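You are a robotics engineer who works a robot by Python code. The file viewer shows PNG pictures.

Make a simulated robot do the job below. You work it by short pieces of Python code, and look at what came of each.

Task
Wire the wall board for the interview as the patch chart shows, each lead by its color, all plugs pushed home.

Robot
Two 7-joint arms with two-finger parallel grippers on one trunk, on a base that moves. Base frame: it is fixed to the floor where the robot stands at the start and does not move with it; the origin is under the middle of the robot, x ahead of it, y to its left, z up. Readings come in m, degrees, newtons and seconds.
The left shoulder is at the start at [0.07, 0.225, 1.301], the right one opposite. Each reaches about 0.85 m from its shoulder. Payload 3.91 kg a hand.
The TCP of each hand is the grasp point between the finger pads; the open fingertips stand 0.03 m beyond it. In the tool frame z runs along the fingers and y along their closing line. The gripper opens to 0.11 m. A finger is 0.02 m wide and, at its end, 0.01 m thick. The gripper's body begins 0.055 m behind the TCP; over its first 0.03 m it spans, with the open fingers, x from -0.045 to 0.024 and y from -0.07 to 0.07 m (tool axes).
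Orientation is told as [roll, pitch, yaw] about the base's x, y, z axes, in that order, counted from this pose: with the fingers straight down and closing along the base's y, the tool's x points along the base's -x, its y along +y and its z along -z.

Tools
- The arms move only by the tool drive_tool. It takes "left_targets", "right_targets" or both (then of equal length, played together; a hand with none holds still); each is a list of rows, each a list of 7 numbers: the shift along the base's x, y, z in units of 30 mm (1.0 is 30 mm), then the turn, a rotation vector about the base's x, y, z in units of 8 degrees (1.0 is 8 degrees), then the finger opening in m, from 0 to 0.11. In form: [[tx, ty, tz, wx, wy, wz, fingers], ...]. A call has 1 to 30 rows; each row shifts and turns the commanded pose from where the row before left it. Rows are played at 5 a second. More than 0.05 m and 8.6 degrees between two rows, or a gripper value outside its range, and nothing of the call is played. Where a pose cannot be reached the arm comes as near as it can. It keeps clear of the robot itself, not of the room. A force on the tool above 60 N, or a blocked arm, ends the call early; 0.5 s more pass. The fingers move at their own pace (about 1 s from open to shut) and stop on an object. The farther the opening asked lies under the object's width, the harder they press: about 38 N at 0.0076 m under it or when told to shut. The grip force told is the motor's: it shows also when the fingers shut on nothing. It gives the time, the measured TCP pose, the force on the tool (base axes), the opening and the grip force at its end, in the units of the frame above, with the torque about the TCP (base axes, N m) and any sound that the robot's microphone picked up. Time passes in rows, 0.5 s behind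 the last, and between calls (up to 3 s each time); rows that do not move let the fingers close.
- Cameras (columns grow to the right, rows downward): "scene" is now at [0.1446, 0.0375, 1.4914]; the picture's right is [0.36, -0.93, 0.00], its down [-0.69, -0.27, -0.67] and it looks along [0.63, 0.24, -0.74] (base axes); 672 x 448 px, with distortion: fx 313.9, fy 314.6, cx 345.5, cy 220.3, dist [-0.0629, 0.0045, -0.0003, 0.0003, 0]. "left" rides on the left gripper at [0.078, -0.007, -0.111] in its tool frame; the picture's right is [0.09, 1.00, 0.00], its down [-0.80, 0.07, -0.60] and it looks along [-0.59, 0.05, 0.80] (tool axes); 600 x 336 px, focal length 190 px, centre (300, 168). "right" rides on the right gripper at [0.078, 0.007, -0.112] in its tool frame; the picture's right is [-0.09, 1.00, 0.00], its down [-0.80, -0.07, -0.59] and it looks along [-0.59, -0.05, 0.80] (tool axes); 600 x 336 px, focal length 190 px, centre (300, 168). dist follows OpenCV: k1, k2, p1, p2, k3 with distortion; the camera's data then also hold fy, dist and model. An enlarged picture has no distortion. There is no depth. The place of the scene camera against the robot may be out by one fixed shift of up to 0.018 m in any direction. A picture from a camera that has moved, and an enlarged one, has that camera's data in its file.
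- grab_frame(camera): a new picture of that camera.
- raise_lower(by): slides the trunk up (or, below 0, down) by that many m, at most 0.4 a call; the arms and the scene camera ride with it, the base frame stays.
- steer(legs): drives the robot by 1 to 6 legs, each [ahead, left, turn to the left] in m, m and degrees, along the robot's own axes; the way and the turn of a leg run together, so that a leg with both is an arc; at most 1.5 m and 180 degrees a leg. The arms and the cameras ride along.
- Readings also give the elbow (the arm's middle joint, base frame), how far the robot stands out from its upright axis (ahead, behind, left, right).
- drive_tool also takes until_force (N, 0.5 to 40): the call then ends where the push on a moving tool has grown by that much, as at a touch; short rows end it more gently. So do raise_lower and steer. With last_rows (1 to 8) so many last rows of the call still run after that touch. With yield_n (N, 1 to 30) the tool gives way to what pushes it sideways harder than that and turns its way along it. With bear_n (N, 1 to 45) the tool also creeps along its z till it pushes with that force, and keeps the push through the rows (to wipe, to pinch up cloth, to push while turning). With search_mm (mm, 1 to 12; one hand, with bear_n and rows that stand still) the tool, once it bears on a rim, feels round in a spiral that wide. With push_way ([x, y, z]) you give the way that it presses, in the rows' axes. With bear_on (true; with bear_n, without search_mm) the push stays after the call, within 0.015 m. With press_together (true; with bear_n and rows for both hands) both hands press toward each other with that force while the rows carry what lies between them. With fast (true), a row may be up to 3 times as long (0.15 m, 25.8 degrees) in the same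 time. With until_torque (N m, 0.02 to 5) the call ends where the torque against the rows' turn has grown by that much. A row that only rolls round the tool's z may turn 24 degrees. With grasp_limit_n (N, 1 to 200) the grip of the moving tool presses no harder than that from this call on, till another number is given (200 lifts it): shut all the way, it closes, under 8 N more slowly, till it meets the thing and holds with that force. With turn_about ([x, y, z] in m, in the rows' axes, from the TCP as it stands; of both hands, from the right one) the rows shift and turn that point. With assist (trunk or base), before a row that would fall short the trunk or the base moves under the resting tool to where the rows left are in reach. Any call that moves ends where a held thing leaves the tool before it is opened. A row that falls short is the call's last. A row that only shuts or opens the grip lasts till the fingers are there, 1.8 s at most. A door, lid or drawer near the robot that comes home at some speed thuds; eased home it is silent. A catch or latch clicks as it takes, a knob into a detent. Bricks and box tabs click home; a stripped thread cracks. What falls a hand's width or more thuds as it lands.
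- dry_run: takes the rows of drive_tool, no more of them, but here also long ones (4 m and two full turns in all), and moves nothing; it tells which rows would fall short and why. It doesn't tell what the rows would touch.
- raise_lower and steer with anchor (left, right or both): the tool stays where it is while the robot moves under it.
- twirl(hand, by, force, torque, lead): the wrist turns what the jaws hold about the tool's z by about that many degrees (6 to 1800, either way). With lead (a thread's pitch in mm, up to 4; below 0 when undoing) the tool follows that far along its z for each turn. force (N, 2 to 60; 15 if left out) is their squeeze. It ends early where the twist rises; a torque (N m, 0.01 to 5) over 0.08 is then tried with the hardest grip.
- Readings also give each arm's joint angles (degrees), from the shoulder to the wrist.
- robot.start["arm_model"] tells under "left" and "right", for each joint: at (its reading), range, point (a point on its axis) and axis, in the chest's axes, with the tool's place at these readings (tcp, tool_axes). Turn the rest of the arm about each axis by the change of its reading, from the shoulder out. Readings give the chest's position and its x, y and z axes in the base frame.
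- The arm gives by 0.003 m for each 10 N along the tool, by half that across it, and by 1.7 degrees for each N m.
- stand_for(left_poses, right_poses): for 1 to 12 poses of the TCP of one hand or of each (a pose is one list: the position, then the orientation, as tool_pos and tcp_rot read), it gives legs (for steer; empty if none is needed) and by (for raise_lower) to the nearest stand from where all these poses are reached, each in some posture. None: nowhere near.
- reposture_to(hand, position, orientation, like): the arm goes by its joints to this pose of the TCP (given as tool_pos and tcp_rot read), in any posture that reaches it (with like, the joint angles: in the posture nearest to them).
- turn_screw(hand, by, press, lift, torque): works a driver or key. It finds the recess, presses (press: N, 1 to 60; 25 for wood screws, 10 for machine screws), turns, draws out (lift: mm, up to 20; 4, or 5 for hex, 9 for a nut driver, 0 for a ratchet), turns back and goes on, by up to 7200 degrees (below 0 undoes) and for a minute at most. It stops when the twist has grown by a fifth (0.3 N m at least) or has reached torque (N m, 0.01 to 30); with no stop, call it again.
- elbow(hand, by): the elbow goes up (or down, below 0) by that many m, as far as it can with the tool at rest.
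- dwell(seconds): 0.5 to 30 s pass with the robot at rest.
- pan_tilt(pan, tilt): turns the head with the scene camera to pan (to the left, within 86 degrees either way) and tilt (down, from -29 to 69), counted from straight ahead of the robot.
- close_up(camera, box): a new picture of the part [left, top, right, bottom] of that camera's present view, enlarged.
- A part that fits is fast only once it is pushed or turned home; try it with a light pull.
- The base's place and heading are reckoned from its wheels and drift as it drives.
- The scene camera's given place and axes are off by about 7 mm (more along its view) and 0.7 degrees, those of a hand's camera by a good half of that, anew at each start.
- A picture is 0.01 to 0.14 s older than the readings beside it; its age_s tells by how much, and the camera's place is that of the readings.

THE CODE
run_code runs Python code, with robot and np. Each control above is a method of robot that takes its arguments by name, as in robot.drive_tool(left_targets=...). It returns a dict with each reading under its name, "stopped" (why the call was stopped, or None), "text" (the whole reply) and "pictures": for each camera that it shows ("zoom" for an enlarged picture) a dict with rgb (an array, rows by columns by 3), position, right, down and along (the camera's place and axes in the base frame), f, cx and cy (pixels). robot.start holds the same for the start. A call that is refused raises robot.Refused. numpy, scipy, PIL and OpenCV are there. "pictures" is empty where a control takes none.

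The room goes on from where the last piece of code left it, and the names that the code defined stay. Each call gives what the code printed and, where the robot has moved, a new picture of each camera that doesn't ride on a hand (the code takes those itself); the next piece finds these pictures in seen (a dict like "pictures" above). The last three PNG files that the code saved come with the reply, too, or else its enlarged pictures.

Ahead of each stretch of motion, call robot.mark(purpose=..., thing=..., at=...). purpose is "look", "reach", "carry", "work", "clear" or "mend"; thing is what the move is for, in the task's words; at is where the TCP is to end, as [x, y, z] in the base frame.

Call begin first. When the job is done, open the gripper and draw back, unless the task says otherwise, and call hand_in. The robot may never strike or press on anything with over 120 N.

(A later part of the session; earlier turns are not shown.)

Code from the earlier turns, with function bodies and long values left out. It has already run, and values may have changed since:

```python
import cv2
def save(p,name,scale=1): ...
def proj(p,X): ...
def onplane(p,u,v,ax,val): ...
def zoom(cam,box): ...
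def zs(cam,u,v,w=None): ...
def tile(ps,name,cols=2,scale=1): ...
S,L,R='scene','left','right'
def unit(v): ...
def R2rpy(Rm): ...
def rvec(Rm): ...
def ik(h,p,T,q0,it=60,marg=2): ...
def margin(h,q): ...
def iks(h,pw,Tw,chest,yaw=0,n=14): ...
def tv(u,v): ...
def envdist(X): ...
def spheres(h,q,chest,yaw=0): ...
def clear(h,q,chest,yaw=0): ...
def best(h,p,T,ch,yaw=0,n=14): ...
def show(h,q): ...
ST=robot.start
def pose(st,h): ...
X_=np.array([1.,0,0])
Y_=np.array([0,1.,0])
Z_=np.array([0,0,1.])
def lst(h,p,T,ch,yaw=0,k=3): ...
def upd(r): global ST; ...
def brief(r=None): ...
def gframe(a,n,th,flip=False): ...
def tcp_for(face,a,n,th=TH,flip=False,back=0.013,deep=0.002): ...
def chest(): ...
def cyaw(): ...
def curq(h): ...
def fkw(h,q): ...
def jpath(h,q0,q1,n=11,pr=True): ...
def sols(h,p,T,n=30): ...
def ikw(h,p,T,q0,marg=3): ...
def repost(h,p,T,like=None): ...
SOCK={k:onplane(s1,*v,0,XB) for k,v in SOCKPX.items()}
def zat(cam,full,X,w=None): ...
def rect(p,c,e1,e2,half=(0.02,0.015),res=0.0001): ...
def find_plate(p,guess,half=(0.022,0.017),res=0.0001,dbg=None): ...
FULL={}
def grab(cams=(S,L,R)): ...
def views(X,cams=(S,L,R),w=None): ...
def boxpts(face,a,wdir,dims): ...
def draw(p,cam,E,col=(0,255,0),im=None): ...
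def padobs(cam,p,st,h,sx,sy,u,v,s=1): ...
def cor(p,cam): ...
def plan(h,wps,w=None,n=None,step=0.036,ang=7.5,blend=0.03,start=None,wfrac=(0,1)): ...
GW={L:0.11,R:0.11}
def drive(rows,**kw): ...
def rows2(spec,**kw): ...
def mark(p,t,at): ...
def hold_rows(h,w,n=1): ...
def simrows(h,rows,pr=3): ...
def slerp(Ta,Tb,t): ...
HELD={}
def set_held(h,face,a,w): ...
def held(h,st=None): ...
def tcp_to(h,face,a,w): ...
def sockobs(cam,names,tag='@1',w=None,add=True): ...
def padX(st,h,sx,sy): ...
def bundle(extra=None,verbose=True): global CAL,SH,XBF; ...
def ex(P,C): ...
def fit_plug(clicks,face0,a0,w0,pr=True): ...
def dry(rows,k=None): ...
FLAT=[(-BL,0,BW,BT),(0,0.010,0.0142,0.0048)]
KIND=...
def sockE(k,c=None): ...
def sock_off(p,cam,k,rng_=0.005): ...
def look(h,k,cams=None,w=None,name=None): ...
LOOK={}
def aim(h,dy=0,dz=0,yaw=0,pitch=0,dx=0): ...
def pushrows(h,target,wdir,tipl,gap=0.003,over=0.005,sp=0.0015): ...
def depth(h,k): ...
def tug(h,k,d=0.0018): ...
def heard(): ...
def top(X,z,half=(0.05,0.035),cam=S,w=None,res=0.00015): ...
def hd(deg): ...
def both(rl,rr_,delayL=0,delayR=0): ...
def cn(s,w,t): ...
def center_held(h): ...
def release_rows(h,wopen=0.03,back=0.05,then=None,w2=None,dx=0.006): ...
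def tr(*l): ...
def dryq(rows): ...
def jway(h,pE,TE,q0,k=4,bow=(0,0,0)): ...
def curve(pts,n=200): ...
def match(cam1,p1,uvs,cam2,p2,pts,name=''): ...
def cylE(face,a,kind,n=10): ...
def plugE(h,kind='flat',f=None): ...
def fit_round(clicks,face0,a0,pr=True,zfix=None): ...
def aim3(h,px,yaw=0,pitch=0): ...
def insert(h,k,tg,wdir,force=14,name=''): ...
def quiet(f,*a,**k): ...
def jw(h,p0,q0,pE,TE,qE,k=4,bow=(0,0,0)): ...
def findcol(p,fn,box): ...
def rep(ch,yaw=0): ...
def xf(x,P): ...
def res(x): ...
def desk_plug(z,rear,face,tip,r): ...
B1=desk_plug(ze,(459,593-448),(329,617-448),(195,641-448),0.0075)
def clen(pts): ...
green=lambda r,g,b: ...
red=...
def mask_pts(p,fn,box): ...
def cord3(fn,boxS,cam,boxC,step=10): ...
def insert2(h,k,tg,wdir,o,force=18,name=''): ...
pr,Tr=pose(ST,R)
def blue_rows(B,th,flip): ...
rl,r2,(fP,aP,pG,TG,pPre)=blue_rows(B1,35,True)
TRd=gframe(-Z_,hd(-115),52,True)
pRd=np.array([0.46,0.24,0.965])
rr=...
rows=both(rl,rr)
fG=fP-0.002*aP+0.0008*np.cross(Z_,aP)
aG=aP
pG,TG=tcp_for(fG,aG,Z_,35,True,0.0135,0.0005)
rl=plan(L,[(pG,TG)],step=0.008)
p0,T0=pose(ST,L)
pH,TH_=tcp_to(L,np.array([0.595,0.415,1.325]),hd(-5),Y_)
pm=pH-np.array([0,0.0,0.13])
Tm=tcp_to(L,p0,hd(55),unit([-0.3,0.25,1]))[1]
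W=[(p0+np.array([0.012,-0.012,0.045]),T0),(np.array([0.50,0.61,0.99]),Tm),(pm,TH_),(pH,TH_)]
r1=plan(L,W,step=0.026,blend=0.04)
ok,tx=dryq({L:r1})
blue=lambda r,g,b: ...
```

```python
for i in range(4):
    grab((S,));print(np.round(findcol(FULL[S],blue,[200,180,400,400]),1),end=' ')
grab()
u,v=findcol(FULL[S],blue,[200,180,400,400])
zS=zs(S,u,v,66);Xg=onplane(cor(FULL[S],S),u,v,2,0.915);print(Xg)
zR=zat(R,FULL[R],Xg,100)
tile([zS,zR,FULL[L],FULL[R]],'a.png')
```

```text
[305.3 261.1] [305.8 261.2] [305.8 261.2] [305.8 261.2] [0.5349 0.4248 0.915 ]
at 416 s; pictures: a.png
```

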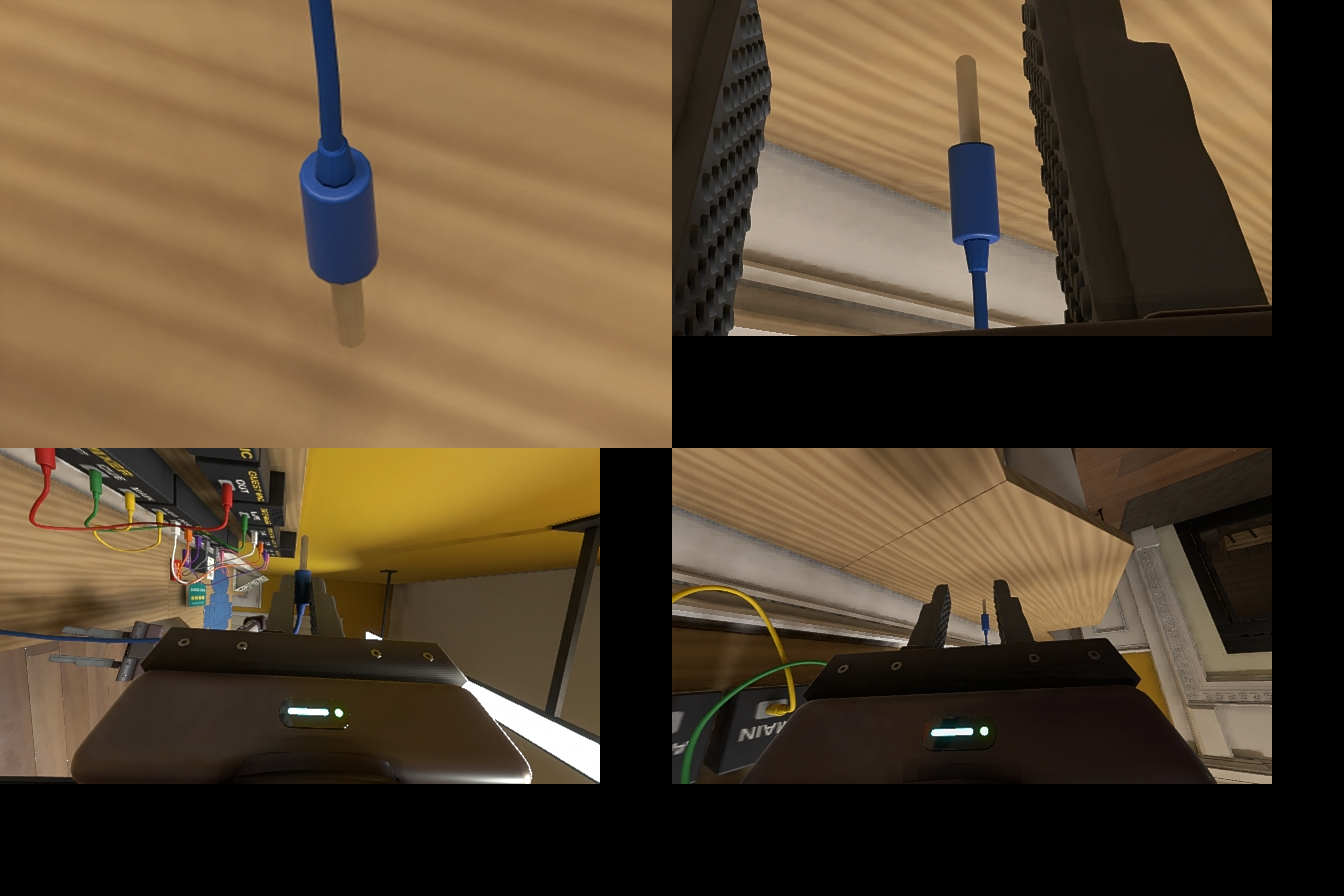

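```python
fD,aD=fit_round([(S,zS,0.030,352,341),(S,zS,0,344,254),(S,zS,-0.028,335,175),(R,zR,0.030,293,55),(R,zR,0,299,146),(R,zR,-0.028,304,239)],Xg,-Z_)
nD=hd(-115)
pG2,TG2=tcp_for(fD,aD,nD,52,True,0.0135,0.0035);pPre=pG2+0.03*nD
print(pG2,[show(R,q) for q in sols(R,pG2,TG2)[:3]])
rr=plan(R,[(pPre,TG2)],0.036,step=0.028);ok,tx=dryq({R:rr+plan(R,[(pG2,TG2)],0.036,start=(pPre,TG2))});print(ok,tx)
if ok and abs(fD[2]-0.91)<0.03 and aD[2]<-0.95:
    mark('reach','second blue plug',pPre);drive({R:rr});brief();grab()
    V=views(fD-0.0*aD,(S,R),w={S:66,R:150})
    tile([draw(V[c],c,cylE(fD,aD,'big')) for c in V]+[V[c] for c in V],'a.png')
```

```text
face [0.5331 0.4226 0.9082] a [ 0.0087  0.0426 -0.9991] heading 78.4 rms px 1.8
[0.5265 0.4075 0.9447] ['[69, -3, -83, 82, -50, -29, 90] m20', '[77, -3, -92, 83, -46, -23, 98] m20', '[79, -3, -94, 84, -45, -21, 100] m19']
True every row is in reach
t 418.1 stopped None base [0.0873, 0.1526, -0.4] chest [0.0923, 0.157, 1.233]
  left [0.5655, 0.44, 1.3265] [90.3, 0.1, -149.9] F [0.7, -0.8, -1.0] w 0.012 38.6 q [42, 109, -38, 115, 17, 45, 21]
  right [0.5132, 0.3819, 0.9436] [0.7, -40.5, 64.4] F [-0.1, 0.3, -0.8] w 0.0354 0.0 q [78, 3, -94, 92, -45, -25, 101]
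  > right joints allow a turn about the tool's z of: [120.0, -170.0]
at 418 s; pictures: scene, a.png
```

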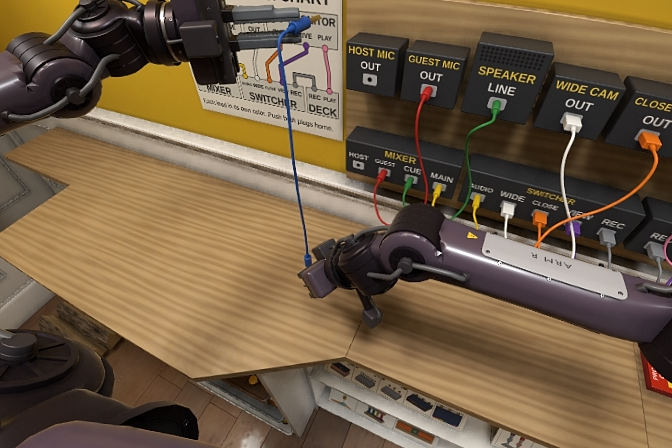

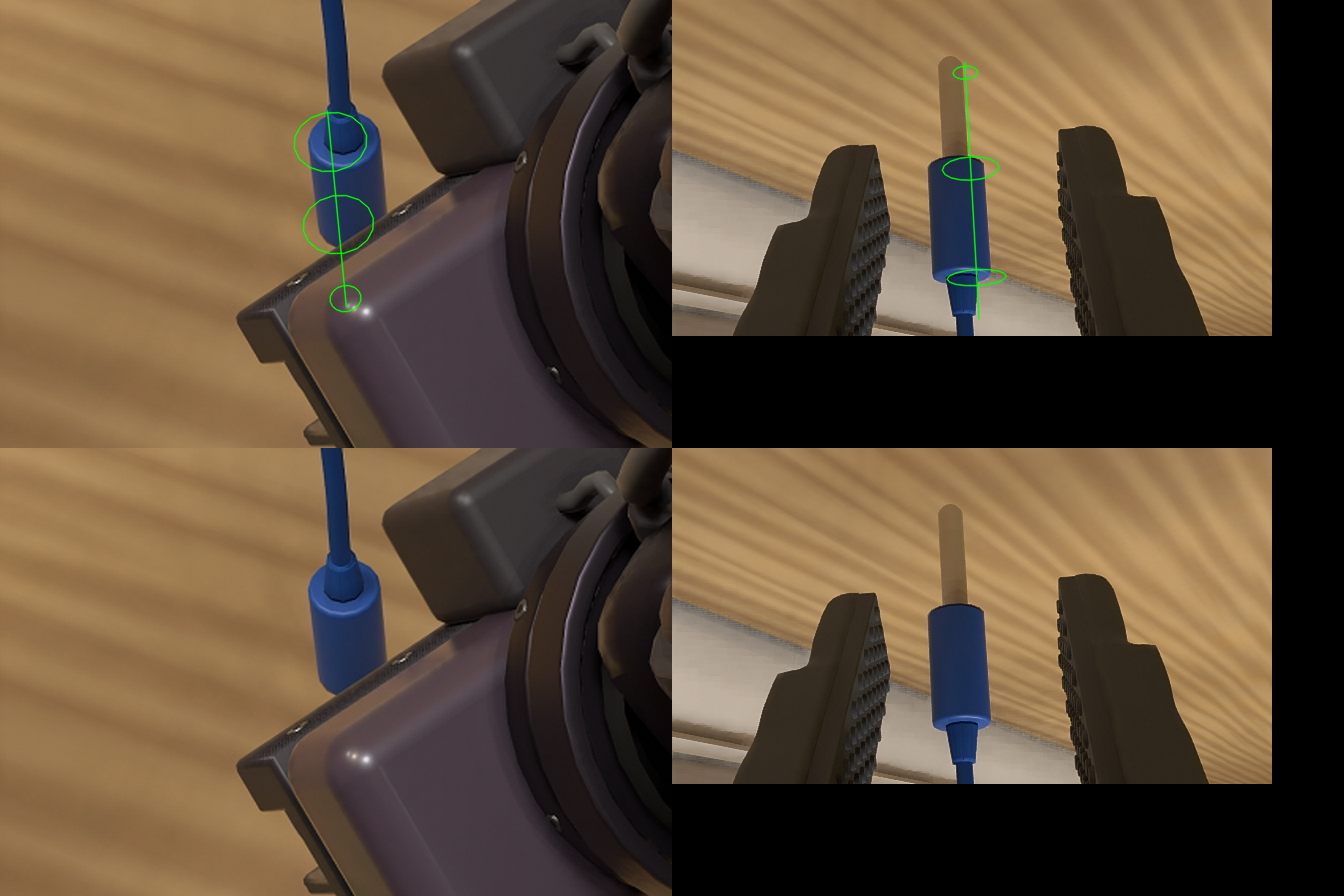

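```python
fD2,aD2=fit_round([(S,V[S],0,351,221),(S,V[S],-0.028,344,140),(R,V[R],0.030,950-672,56),(R,V[R],0,956-672,166),(R,V[R],-0.028,962-672,275)],fD,aD)
pG2,TG2=tcp_for(fD2,aD2,nD,52,True,0.0145,0.0035)
mark('reach','second blue plug',pG2);drive({R:plan(R,[(pG2,TG2)],step=0.008)+hold_rows(R,GW[R],1)+hold_rows(R,0.0,2)})
set_held(R,fD2,aD2,nD);center_held(R);print(HELD[R]);brief()
grab();V=views(fD2,(S,R),w={S:66,R:170});tile([draw(V[c],c,plugE(R,'big')) for c in V],'a.png')
_=cord3(red,[405,85,445,190],L,[0,20,240,90])
```

```text
face [0.5357 0.4207 0.9071] a [ 0.0149  0.0349 -0.9993] heading 66.9 rms px 1.3
(array([0.0119, 0.    , 0.0393]), array([0.6174, 0.    , 0.7867]), array([ 0.7627, -0.    , -0.6468]))
t 420.6 stopped None base [0.0873, 0.1526, -0.4] chest [0.0924, 0.1574, 1.233]
  left [0.5656, 0.4404, 1.3264] [90.3, 0.0, -149.9] F [0.6, -0.1, -0.9] w 0.012 37.8 q [42, 109, -38, 115, 17, 45, 21]
  right [0.5288, 0.4059, 0.9448] [-0.1, -40.3, 64.9] F [-0.2, -0.3, 0.4] w 0.0124 37.5 q [78, -2, -93, 85, -46, -23, 99]
  > right joints allow a turn about the tool's z of: [120.0, -150.0]
94 426 [0.71  0.278 1.214] 0.1
104 420 [0.676 0.279 1.212] 0.0
114 418 [0.664 0.279 1.202] 0.4
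124 416 [0.664 0.279 1.186] 0.4
134 416 [0.664 0.276 1.169] 0.4
144 417 [0.666 0.272 1.151] 0.4
154 419 [0.67  0.266 1.131] 1.8
164 421 [0.668 0.26  1.114] 0.8
174 424 [0.67  0.251 1.094] 2.2
184 426 [0.674 0.245 1.072] 1.7
at 421 s; pictures: scene, a.png
```

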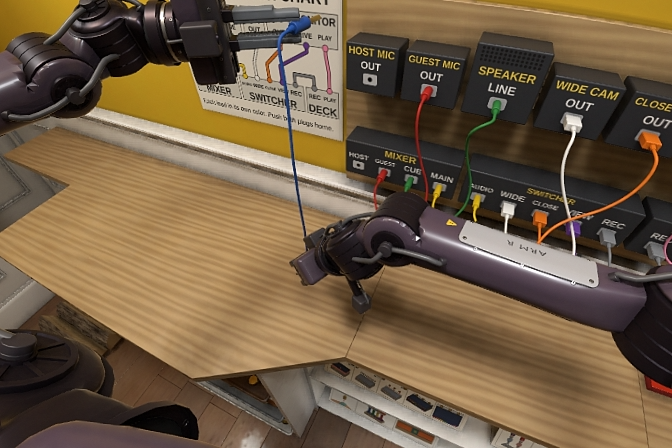

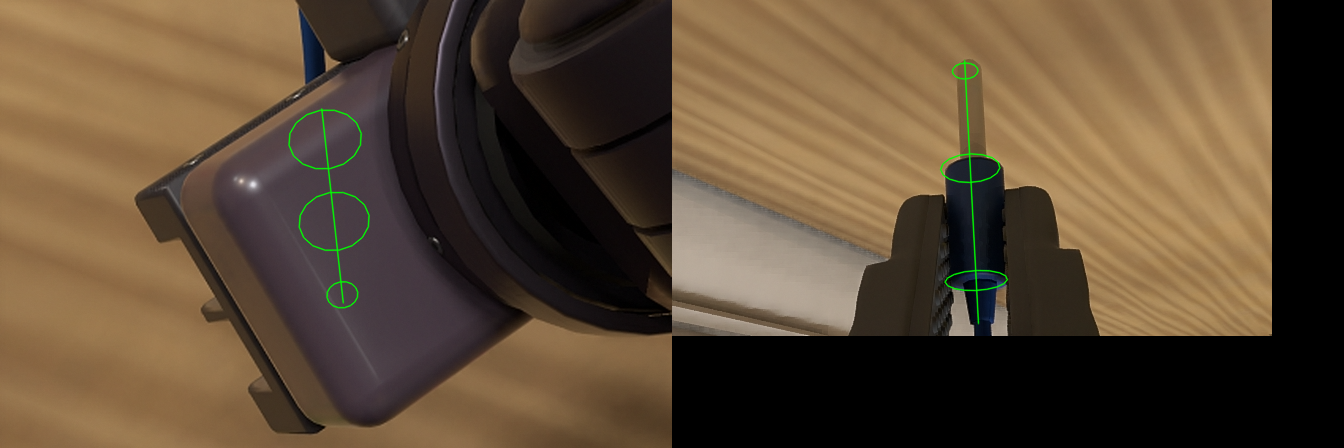

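```python
nR=unit([0,-1,0.09]);nL=Y_
pl,Tl=pose(ST,L);pr,Tr=pose(ST,R)
pEL,TEL=tcp_to(L,SOCK['host']-0.043*X_,X_,nL);pER,TER=tcp_to(R,SOCK['hostmic']-0.043*X_,X_,nR)
WL=[(np.array([0.57,0.51,1.18]),slerp(Tl,TEL,0.5)),(pEL-np.array([0.045,-0.025,-0.015]),TEL),(pEL,TEL)]
WR=[(np.array([0.54,0.36,1.07]),slerp(Tr,TER,0.6)),(np.array([0.58,0.357,1.20]),TER),(pER,TER)]
rows=rows2({L:(WL,),R:(WR,)},step=0.026);print(len(rows[L]));simrows(L,rows[L],0);simrows(R,rows[R],0);ok,tx=dryq(rows);print(ok,tx)
print('left cam at seat',(lambda p,T:(p+T@[0.078,0,-0.111]).round(3))(*tcp_to(L,SOCK['host'],X_,nL)))
if ok:
    mark('carry','blue plugs to HOST MIC OUT and HOST',pEL);drive(rows);brief();print(heard());grab()
    ims=look(L,'host',(S,L,R),w={S:60,L:150,R:80});VL=LOOK[L][0]
    tile(ims[:2]+[VL[c] for c in (S,L)],'a.png')
    if R in VL: tile([ims[2],VL[R]],'b.png')
```

```text
17
left least clearance [ 0.098 16.   ] least margin 30 end [34, 76, -59, 96, 11, 39, -19] m48
right least clearance [ 0.101 16.   ] least margin 21 end [129, -2, -123, 98, -10, -45, 53] m21
True every row is in reach
left cam at seat [0.695 0.554 1.033]
t 425.2 stopped None base [0.0873, 0.1526, -0.4] chest [0.092, 0.1557, 1.2288]
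  left [0.6529, 0.4201, 1.0339] [89.9, 0.1, -145.0] F [0.2, 0.1, 0.6] w 0.012 38.1 q [33, 76, -57, 97, 11, 39, -19]
  right [0.6462, 0.3639, 1.2157] [-86.5, 4.3, 128.6] F [-0.7, -0.2, 0.5] w 0.0123 38.1 q [130, -1, -122, 99, -10, -44, 53]
  > left joints allow a turn about the tool's z of: [160.0, -240.0]
  > right joints allow a turn about the tool's z of: [250.0, -40.0]
[]
scene host socket shift mm [-0.  -0.1 -0. ] score 0.62 tip px [358. 178.] face px [293. 271.]
left host socket shift mm [-0.  -1.6 -0.2] score 0.61 tip px [307. 102.] face px [297. 245.]
right host socket shift mm [ 0.  -1.5  3.3] score 0.26 tip px [261.  82.] face px [333. 286.]
at 425 s; pictures: scene, a.png, b.png
```

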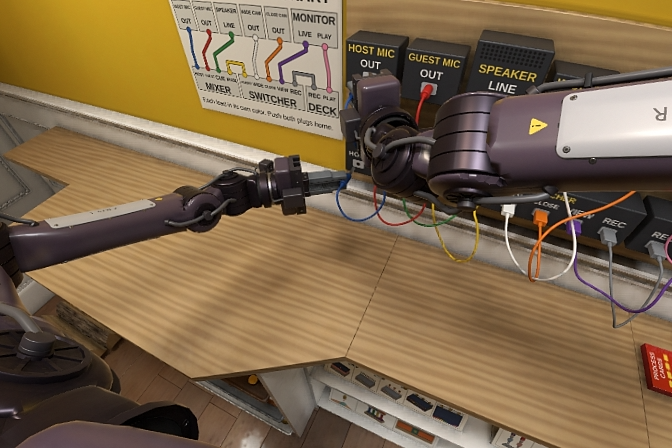

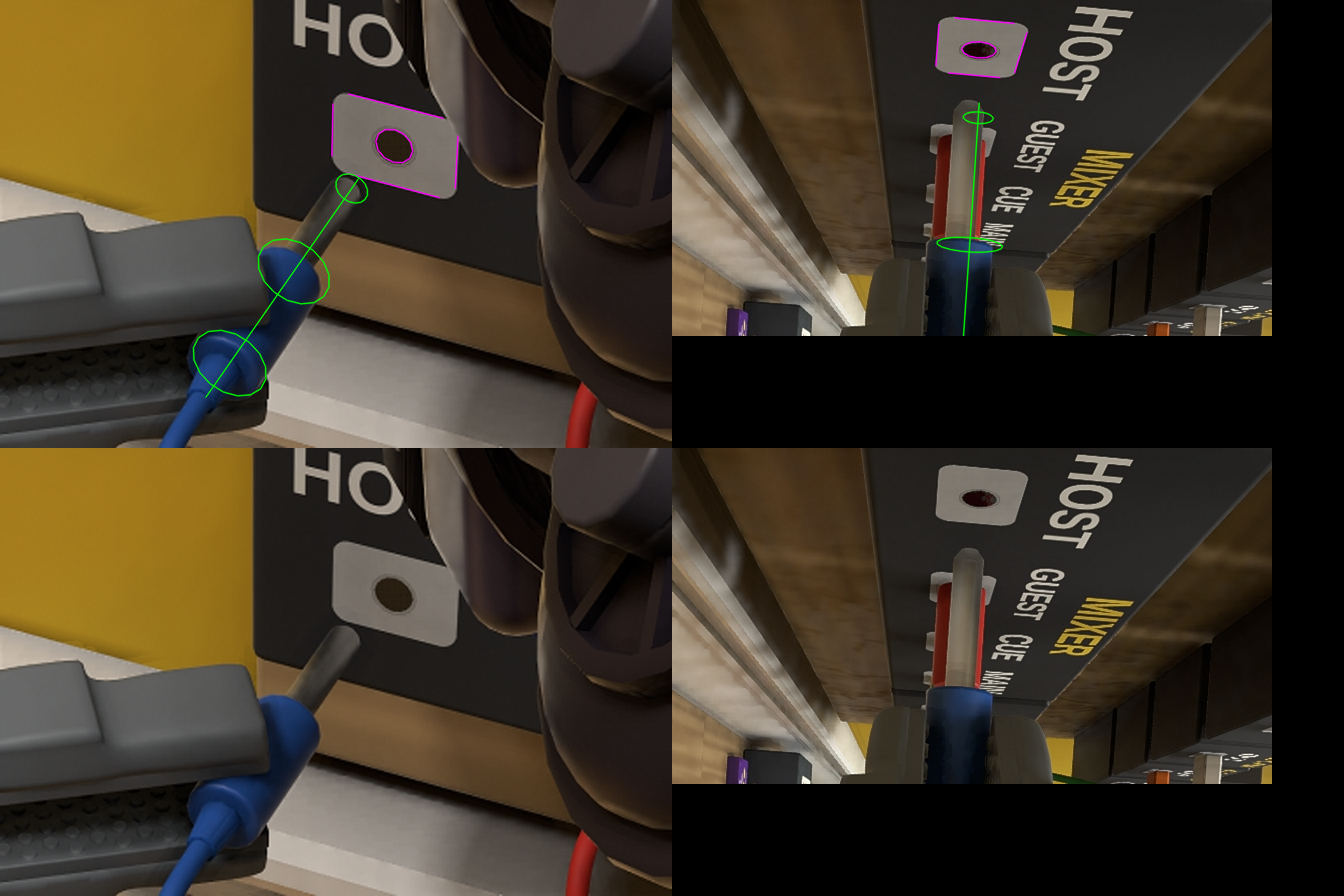

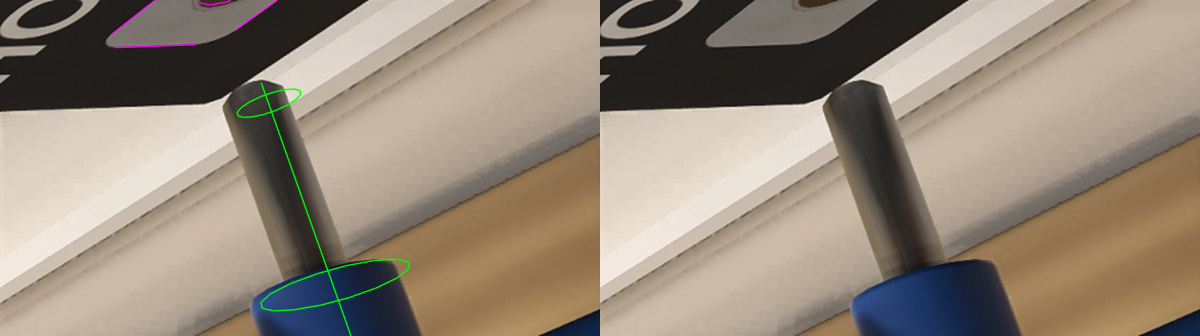

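```python
tg=aim3(L,{S:(-8,5),L:(-10,-1)},pitch=-0.6)
ok=insert(L,'host',tg,nL,name='blue',force=18);print(ok);brief();grab()
V=views(SOCK['host']-0.008*X_,(S,L),w={S:60,L:110});tile([V[c] for c in V],'a.png')
ims=look(R,'hostmic',(S,R,L),w={S:60,R:140,L:110});VR=LOOK[R][0]
tile(ims[:2]+[VR[S],VR[R]],'b.png');tile([ims[2],VR[L]],'c.png')
```

```text
plug offset mm [ 0.3  1.8 -1.9] res px [ 0.1  0.3  0.4 -0.2]
stopped in row 24 (left hand): the force on the tool changed by as much as was asked; the commanded pose now lies on the row's line, as far along as the tool got ['heard: snap']
face-socket mm [ 0.9 -0.9 -0.1] F [-6.4, 0.5, 2.2] M [-0.04, 0.02, -0.16]
face-socket mm [ 0.6 -0.3 -0.8] F [3.4, -0.7, 3.5] M [-0.04, -0.06, -0.02]
['left_mean force: [2.15, -0.31, 2.35]', 'right_mean force: [0.04, -0.2, -0.13]']
True
t 431.9 stopped None base [0.0874, 0.1526, -0.4] chest [0.0943, 0.1567, 1.231]
  left [0.6956, 0.4157, 1.0343] [90.3, 0.4, -144.4] F [3.4, -0.7, 3.5] w 0.012 38.1 q [38, 69, -57, 89, 4, 40, -22]
  right [0.645, 0.363, 1.2148] [-86.5, 4.3, 128.6] F [-0.5, -0.1, 0.3] w 0.0123 38.0 q [130, -1, -122, 99, -10, -44, 53]
  > left joints allow a turn about the tool's z of: [160.0, -240.0]
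scene hostmic socket shift mm [0.  0.3 0.2] score 0.21 tip px [365. 193.] face px [292. 271.]
right hostmic socket shift mm [0.  0.2 0.3] score 0.64 tip px [297. 111.] face px [305. 241.]
left hostmic socket shift mm [-0.  -3.9 -3.9] score 0.04 tip px [303.  90.] face px [291. 258.]
at 432 s; pictures: scene, a.png, b.png, c.png
```

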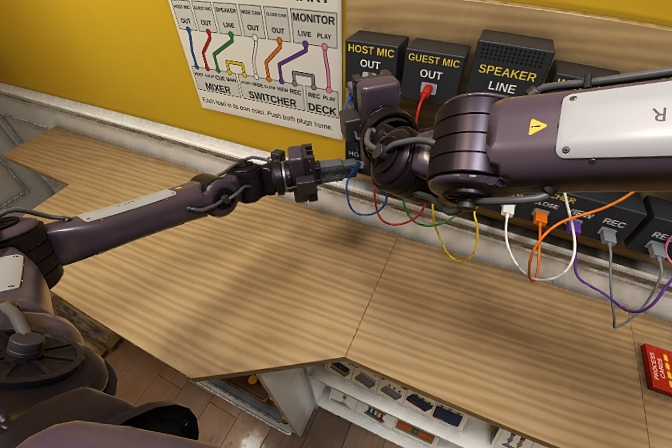

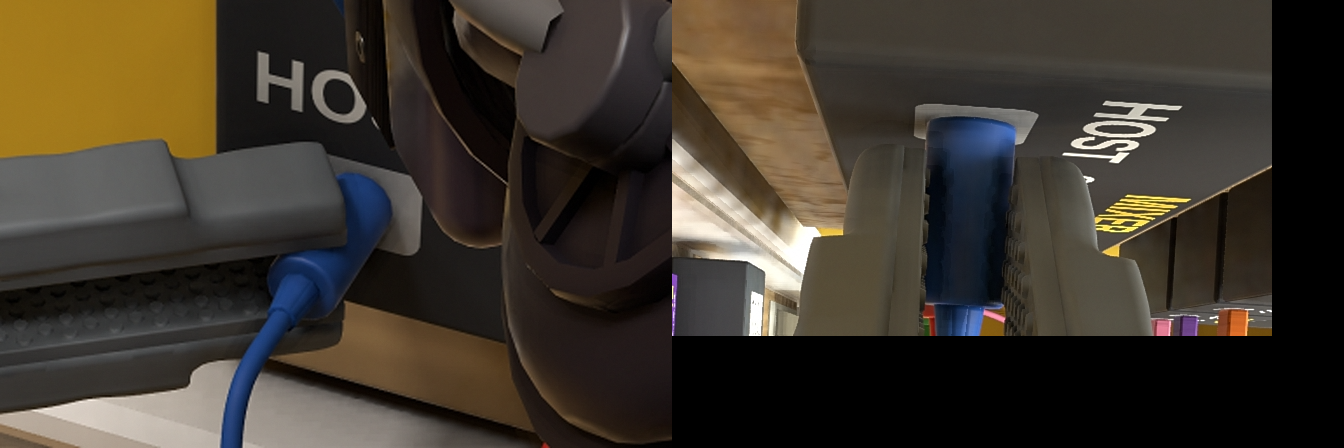

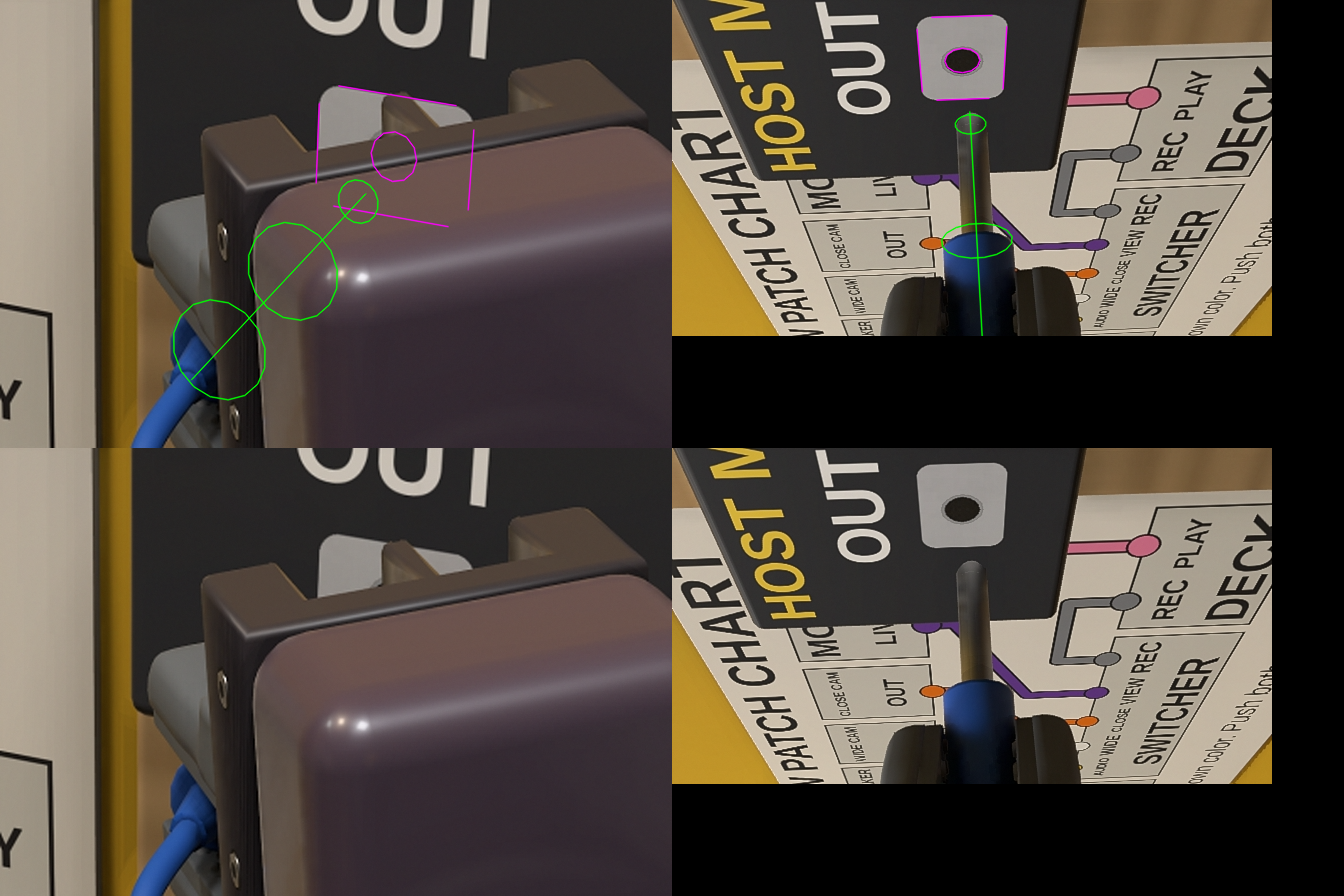

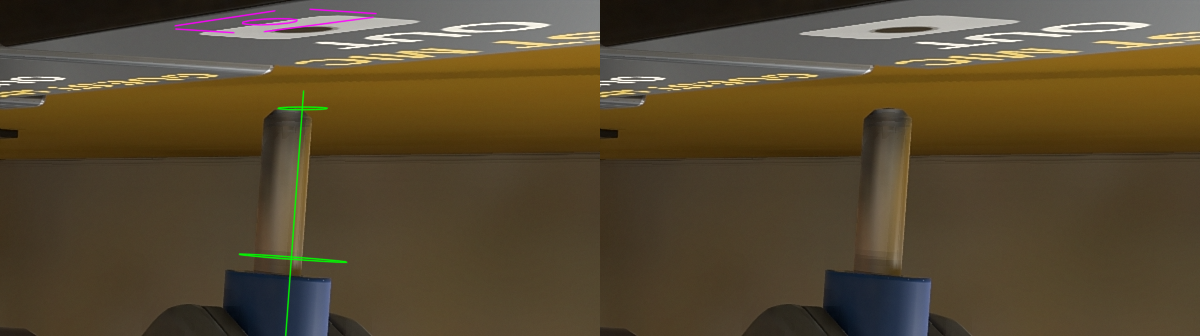

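```python
V,offs,k_,_h=LOOK[R];offs[L]=np.zeros(3)
hm=proj(cor(V[L],L),SOCK['hostmic']);so=np.array([306,29.5])-hm;print(hm,so)
tg=aim3(R,{S:(-3,8),R:(1.5,7),L:(-14-so[0],17.5-so[1])})
```

```text
[311.4524  19.5976] [-5.4524  9.9024]
plug offset mm [-1.6 -0.5 -0.7] res px [ 0.5  0.2  1.  -1.2  1.1  1. ]
at 432 s; pictures: none, as the robot has not moved
```

```python
ok=insert2(R,'hostmic',tg,nR,L,name='blue');print(ok);brief();grab()
V=views(SOCK['hostmic']-0.008*X_,(S,R,L),w={S:60,R:110,L:100});tile([V[c] for c in V],'a.png')
```

```text
None []
face-socket mm [-32.8   0.1  -0.2] F [0.2, 0.3, 0.0] M [0.01, -0.01, -0.02]
stopped in row 21 (right hand): the force on the tool changed by as much as was asked; the commanded pose now lies on the row's line, as far along as the tool got ['heard: snap']
face-socket mm [1.3 0.9 0.9] F [-5.4, -3.3, 0.5] M [0.02, -0.01, 0.0]
face-socket mm [1.4 0.9 0.8] F [2.4, -0.2, -2.0] M [-0.01, 0.06, 0.03]
['left_mean force: [-0.33, -0.07, 0.23]', 'right_mean force: [1.93, -0.4, -1.18]']
True
t 439.1 stopped None base [0.0874, 0.1526, -0.4] chest [0.0949, 0.1568, 1.2297]
  left [0.6962, 0.4166, 1.0343] [90.3, 0.4, -145.0] F [-0.3, -0.3, 0.7] w 0.0323 0.2 q [39, 69, -57, 88, 3, 41, -22]
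  right [0.6905, 0.3648, 1.2169] [-86.6, 4.1, 128.3] F [2.4, -0.2, -2.0] w 0.0123 38.1 q [127, -2, -126, 91, -5, -39, 50]
  > right joints allow a turn about the tool's z of: [240.0, -40.0]
at 439 s; pictures: scene, a.png
```

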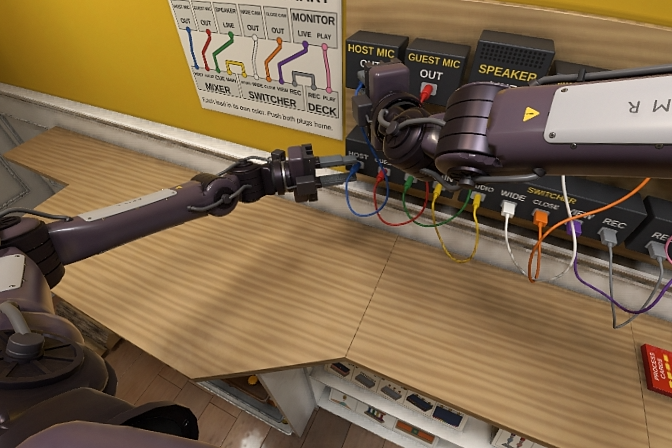

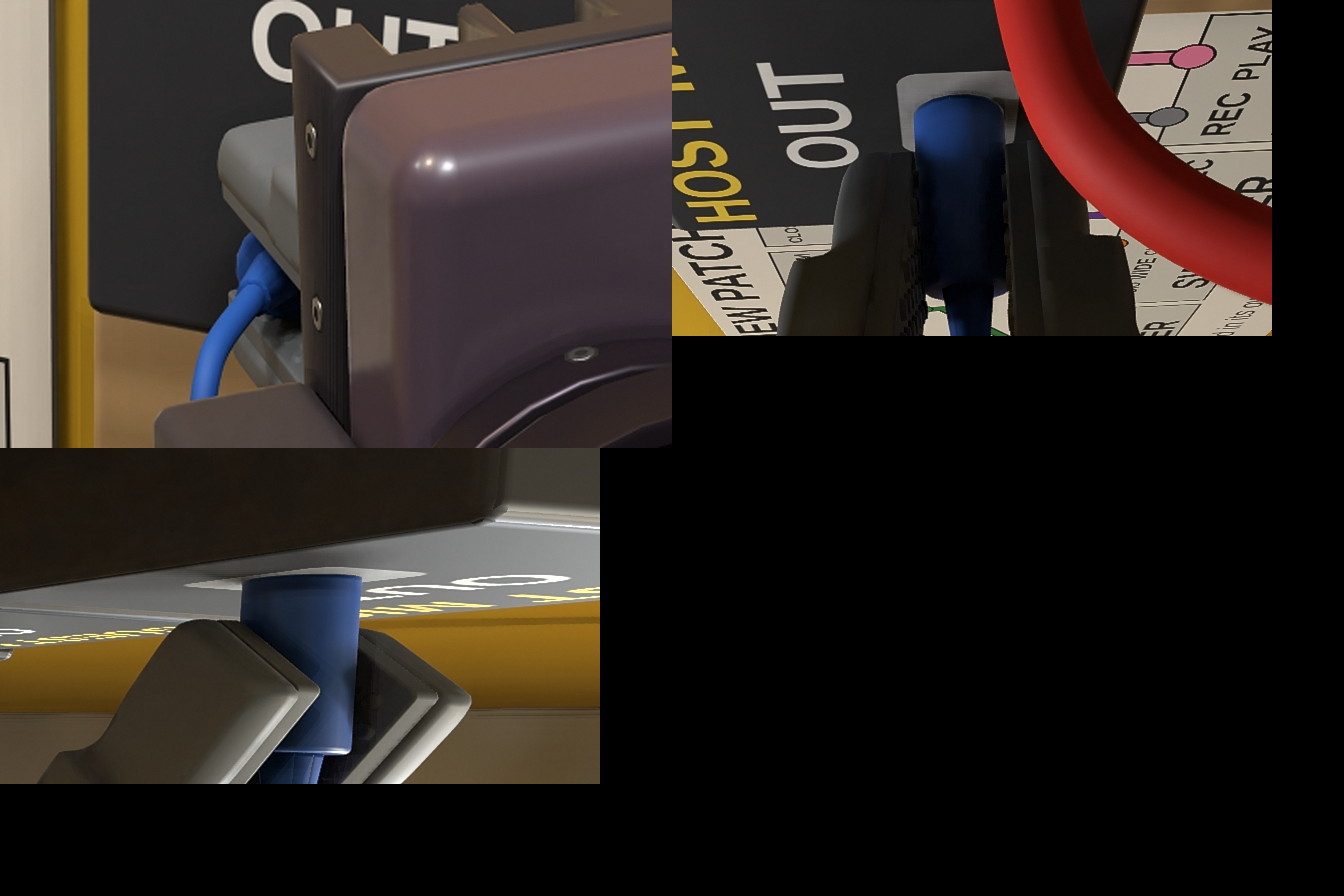

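```python
pl,Tl=pose(ST,L);pr,Tr=pose(ST,R)
rl=plan(L,[(pl-0.05*Tl[:,2]-0.008*X_,Tl),(np.array([0.56,0.52,1.03]),Tl)],0.045,wfrac=(0.4,1),step=0.028)
TRd=gframe(unit([0.4,0.2,-1]),hd(-105),52,True);pRd=np.array([0.47,0.17,0.96])
rr=release_rows(R,0.032,back=0.035,then=[(np.array([0.56,0.32,1.20]),Tr),(np.array([0.50,0.24,1.07]),slerp(Tr,TRd,0.55)),(pRd,TRd)],w2=0.045)
rows=both(rl,rr);ok,tx=dryq(rows);print(len(rl),len(rr),ok,tx)
if ok:
    mark('clear','blue plugs',pRd);drive(rows);brief();print(heard());grab();save(FULL[S],'a.png',2)
    tile([FULL[L],FULL[R]],'b.png')
```

```text
8 18 True every row is in reach
t 443.1 stopped None base [0.0873, 0.1526, -0.4] chest [0.0925, 0.1547, 1.2316]
  left [0.561, 0.5187, 1.03] [90.3, 0.4, -144.9] F [-0.7, -0.2, 0.2] w 0.0452 0.1 q [15, 93, -60, 97, 44, 50, -3]
  right [0.47, 0.1685, 0.961] [-29.6, -49.9, 98.2] F [0.3, -0.2, -0.2] w 0.0451 0.1 q [92, 50, -126, 133, -2, -24, 57]
  > left joints allow a turn about the tool's z of: [170.0, -170.0]
  > right joints allow a turn about the tool's z of: [120.0, -240.0]
[]
at 443 s; pictures: scene, a.png, b.png
```

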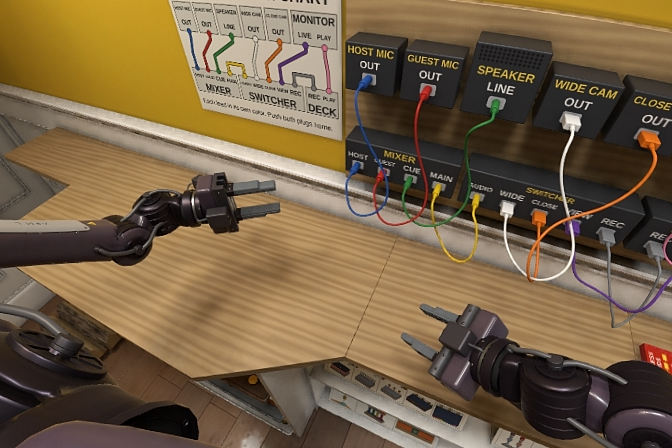

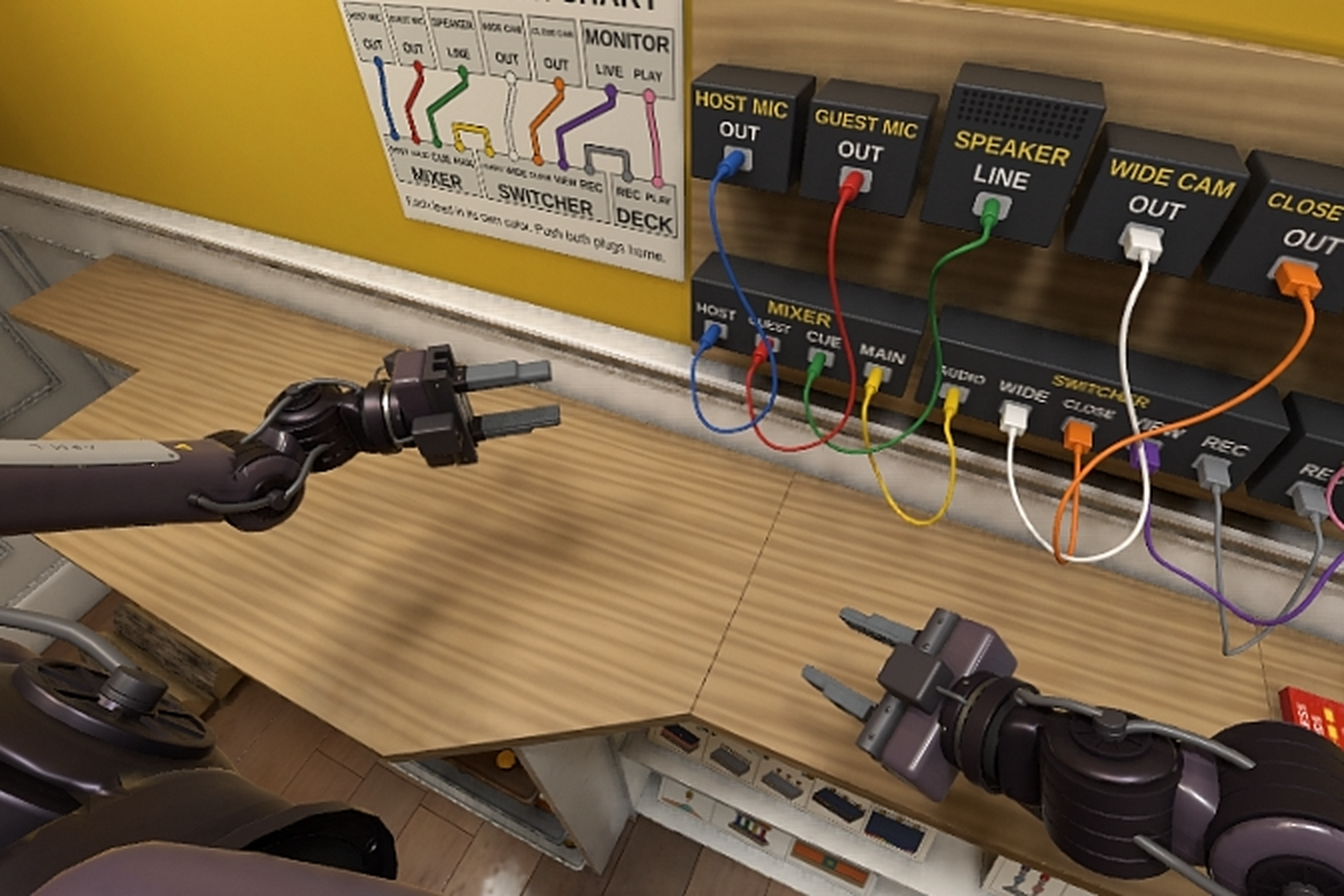

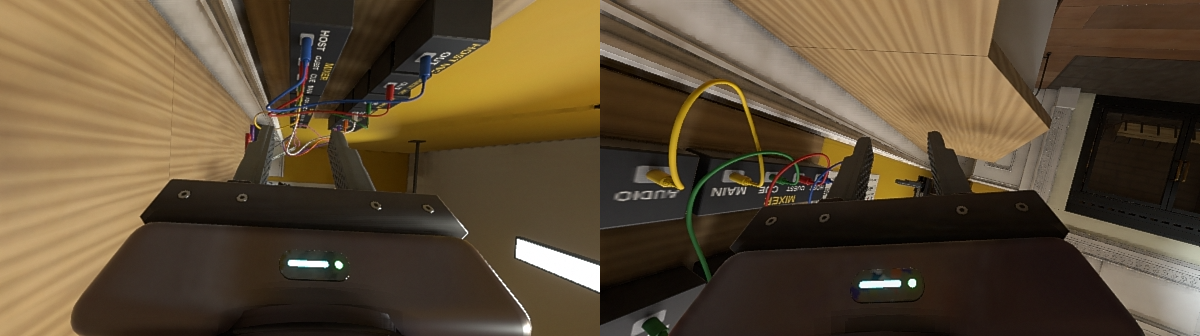

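```python
ims=[]
for k in ['hostmic','guestmic','spk','wcam','ccam','host','guest','cue','main','audio','wide','close','view','rec','drec']:
    z=zat(S,FULL[S],SOCK[k]-0.01*X_,66)
    if z is None: print(k,'not in view');continue
    E=boxpts(SOCK[k],X_,Y_,FLAT[:1]) if KIND[k]=='flat' else cylE(SOCK[k],X_,KIND[k])[:32]
    ims.append(cv2.resize(draw(z,S,E,(0,255,255)),(448,299),interpolation=cv2.INTER_AREA))
tile(ims[:9],'a.png',3);tile(ims[9:],'b.png',3)
tile([zoom(S,[165,0,350,124]),zoom(L,[320,40,470,124]),zoom(L,[320,95,400,140]),zoom(R,[20,130,220,242])],'c.png')
```

```text
at 443 s; pictures: a.png, b.png, c.png
```

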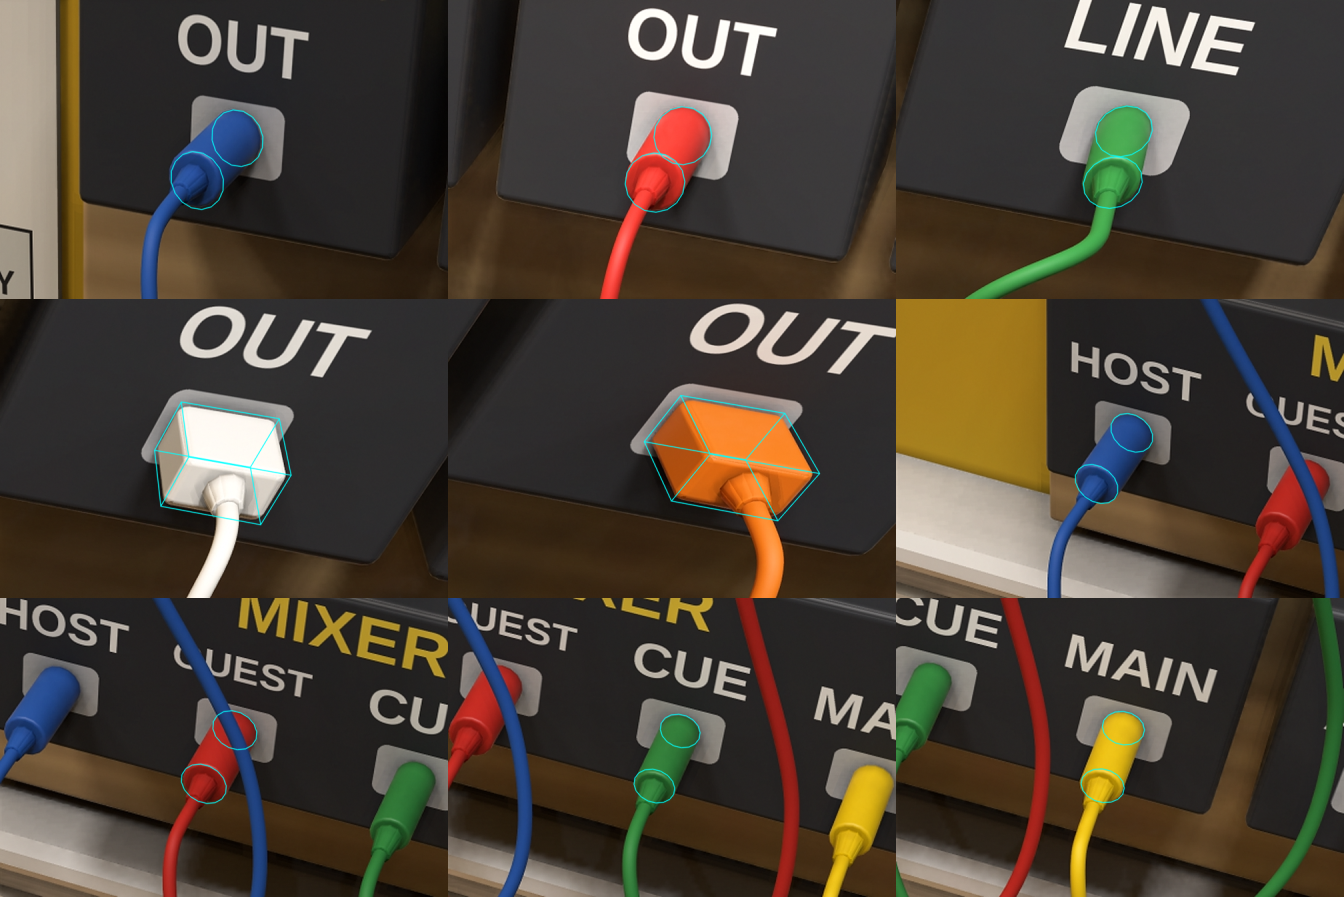

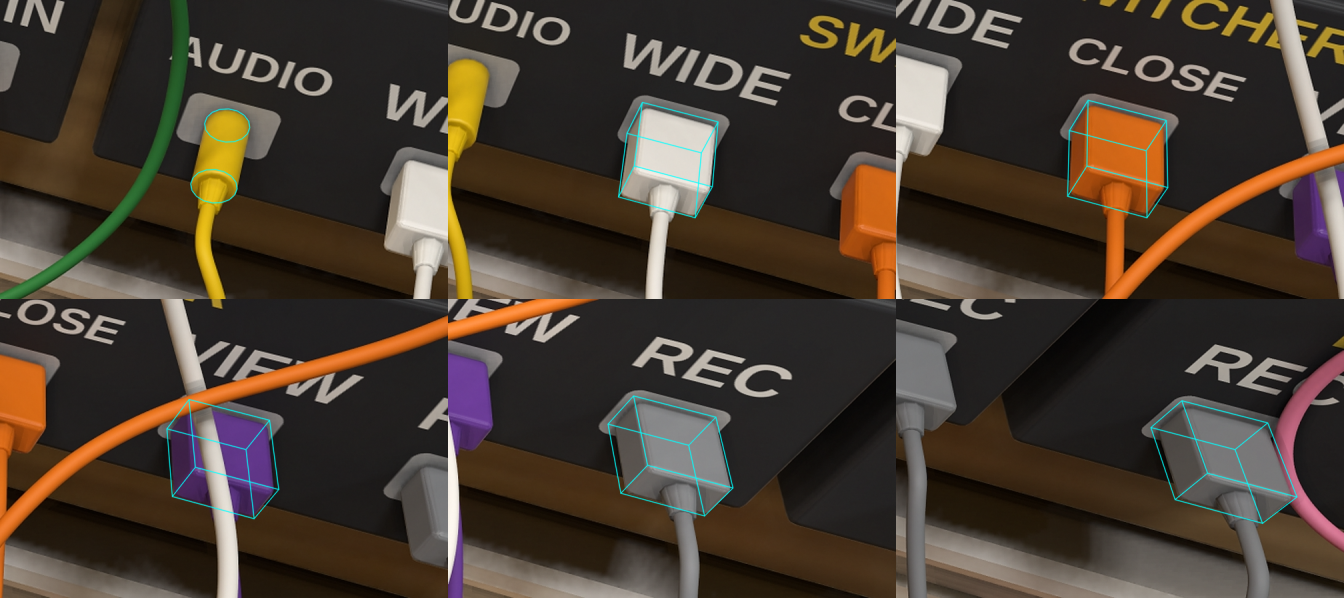

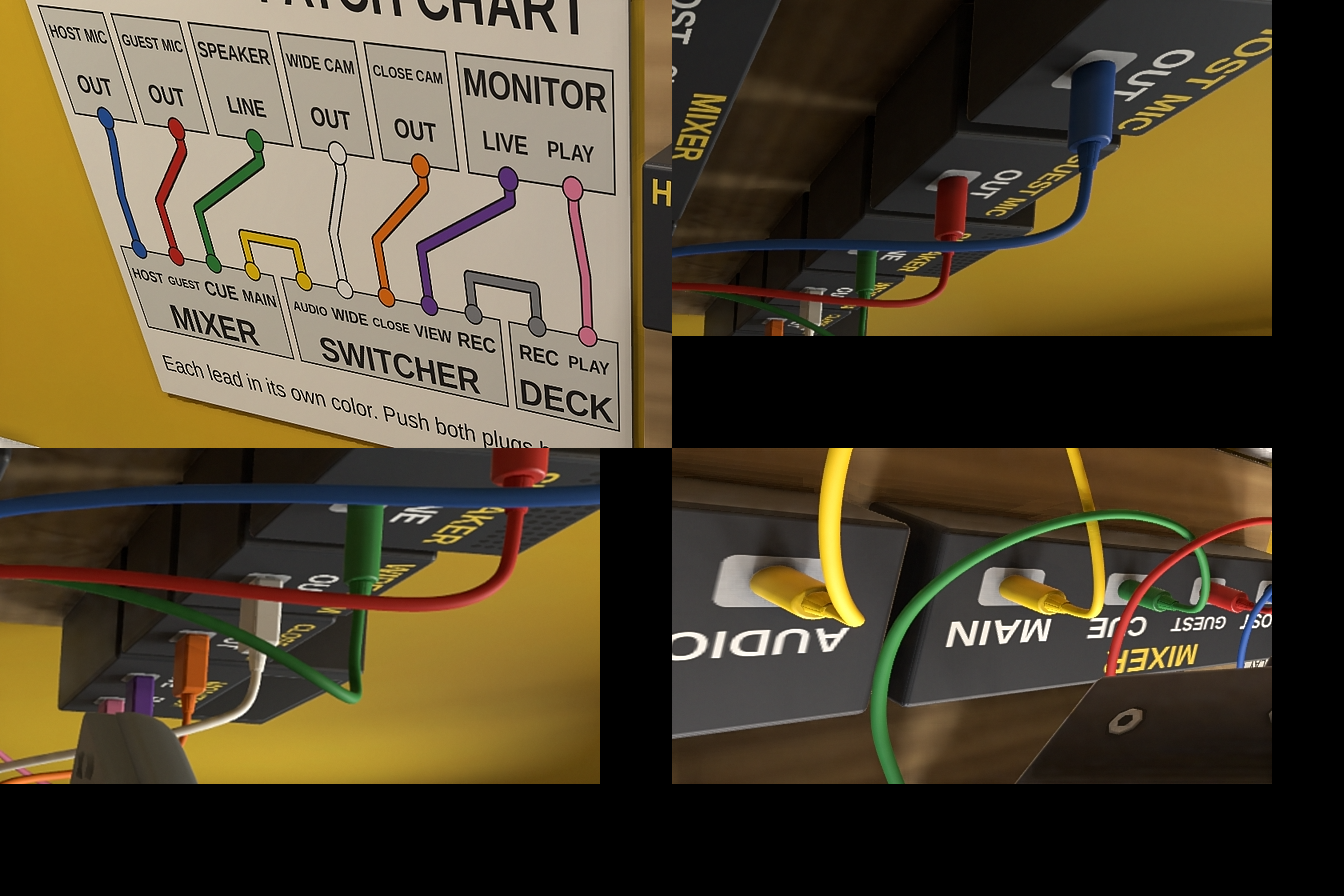

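Request:
hand_in()

```text
Handed in.
```

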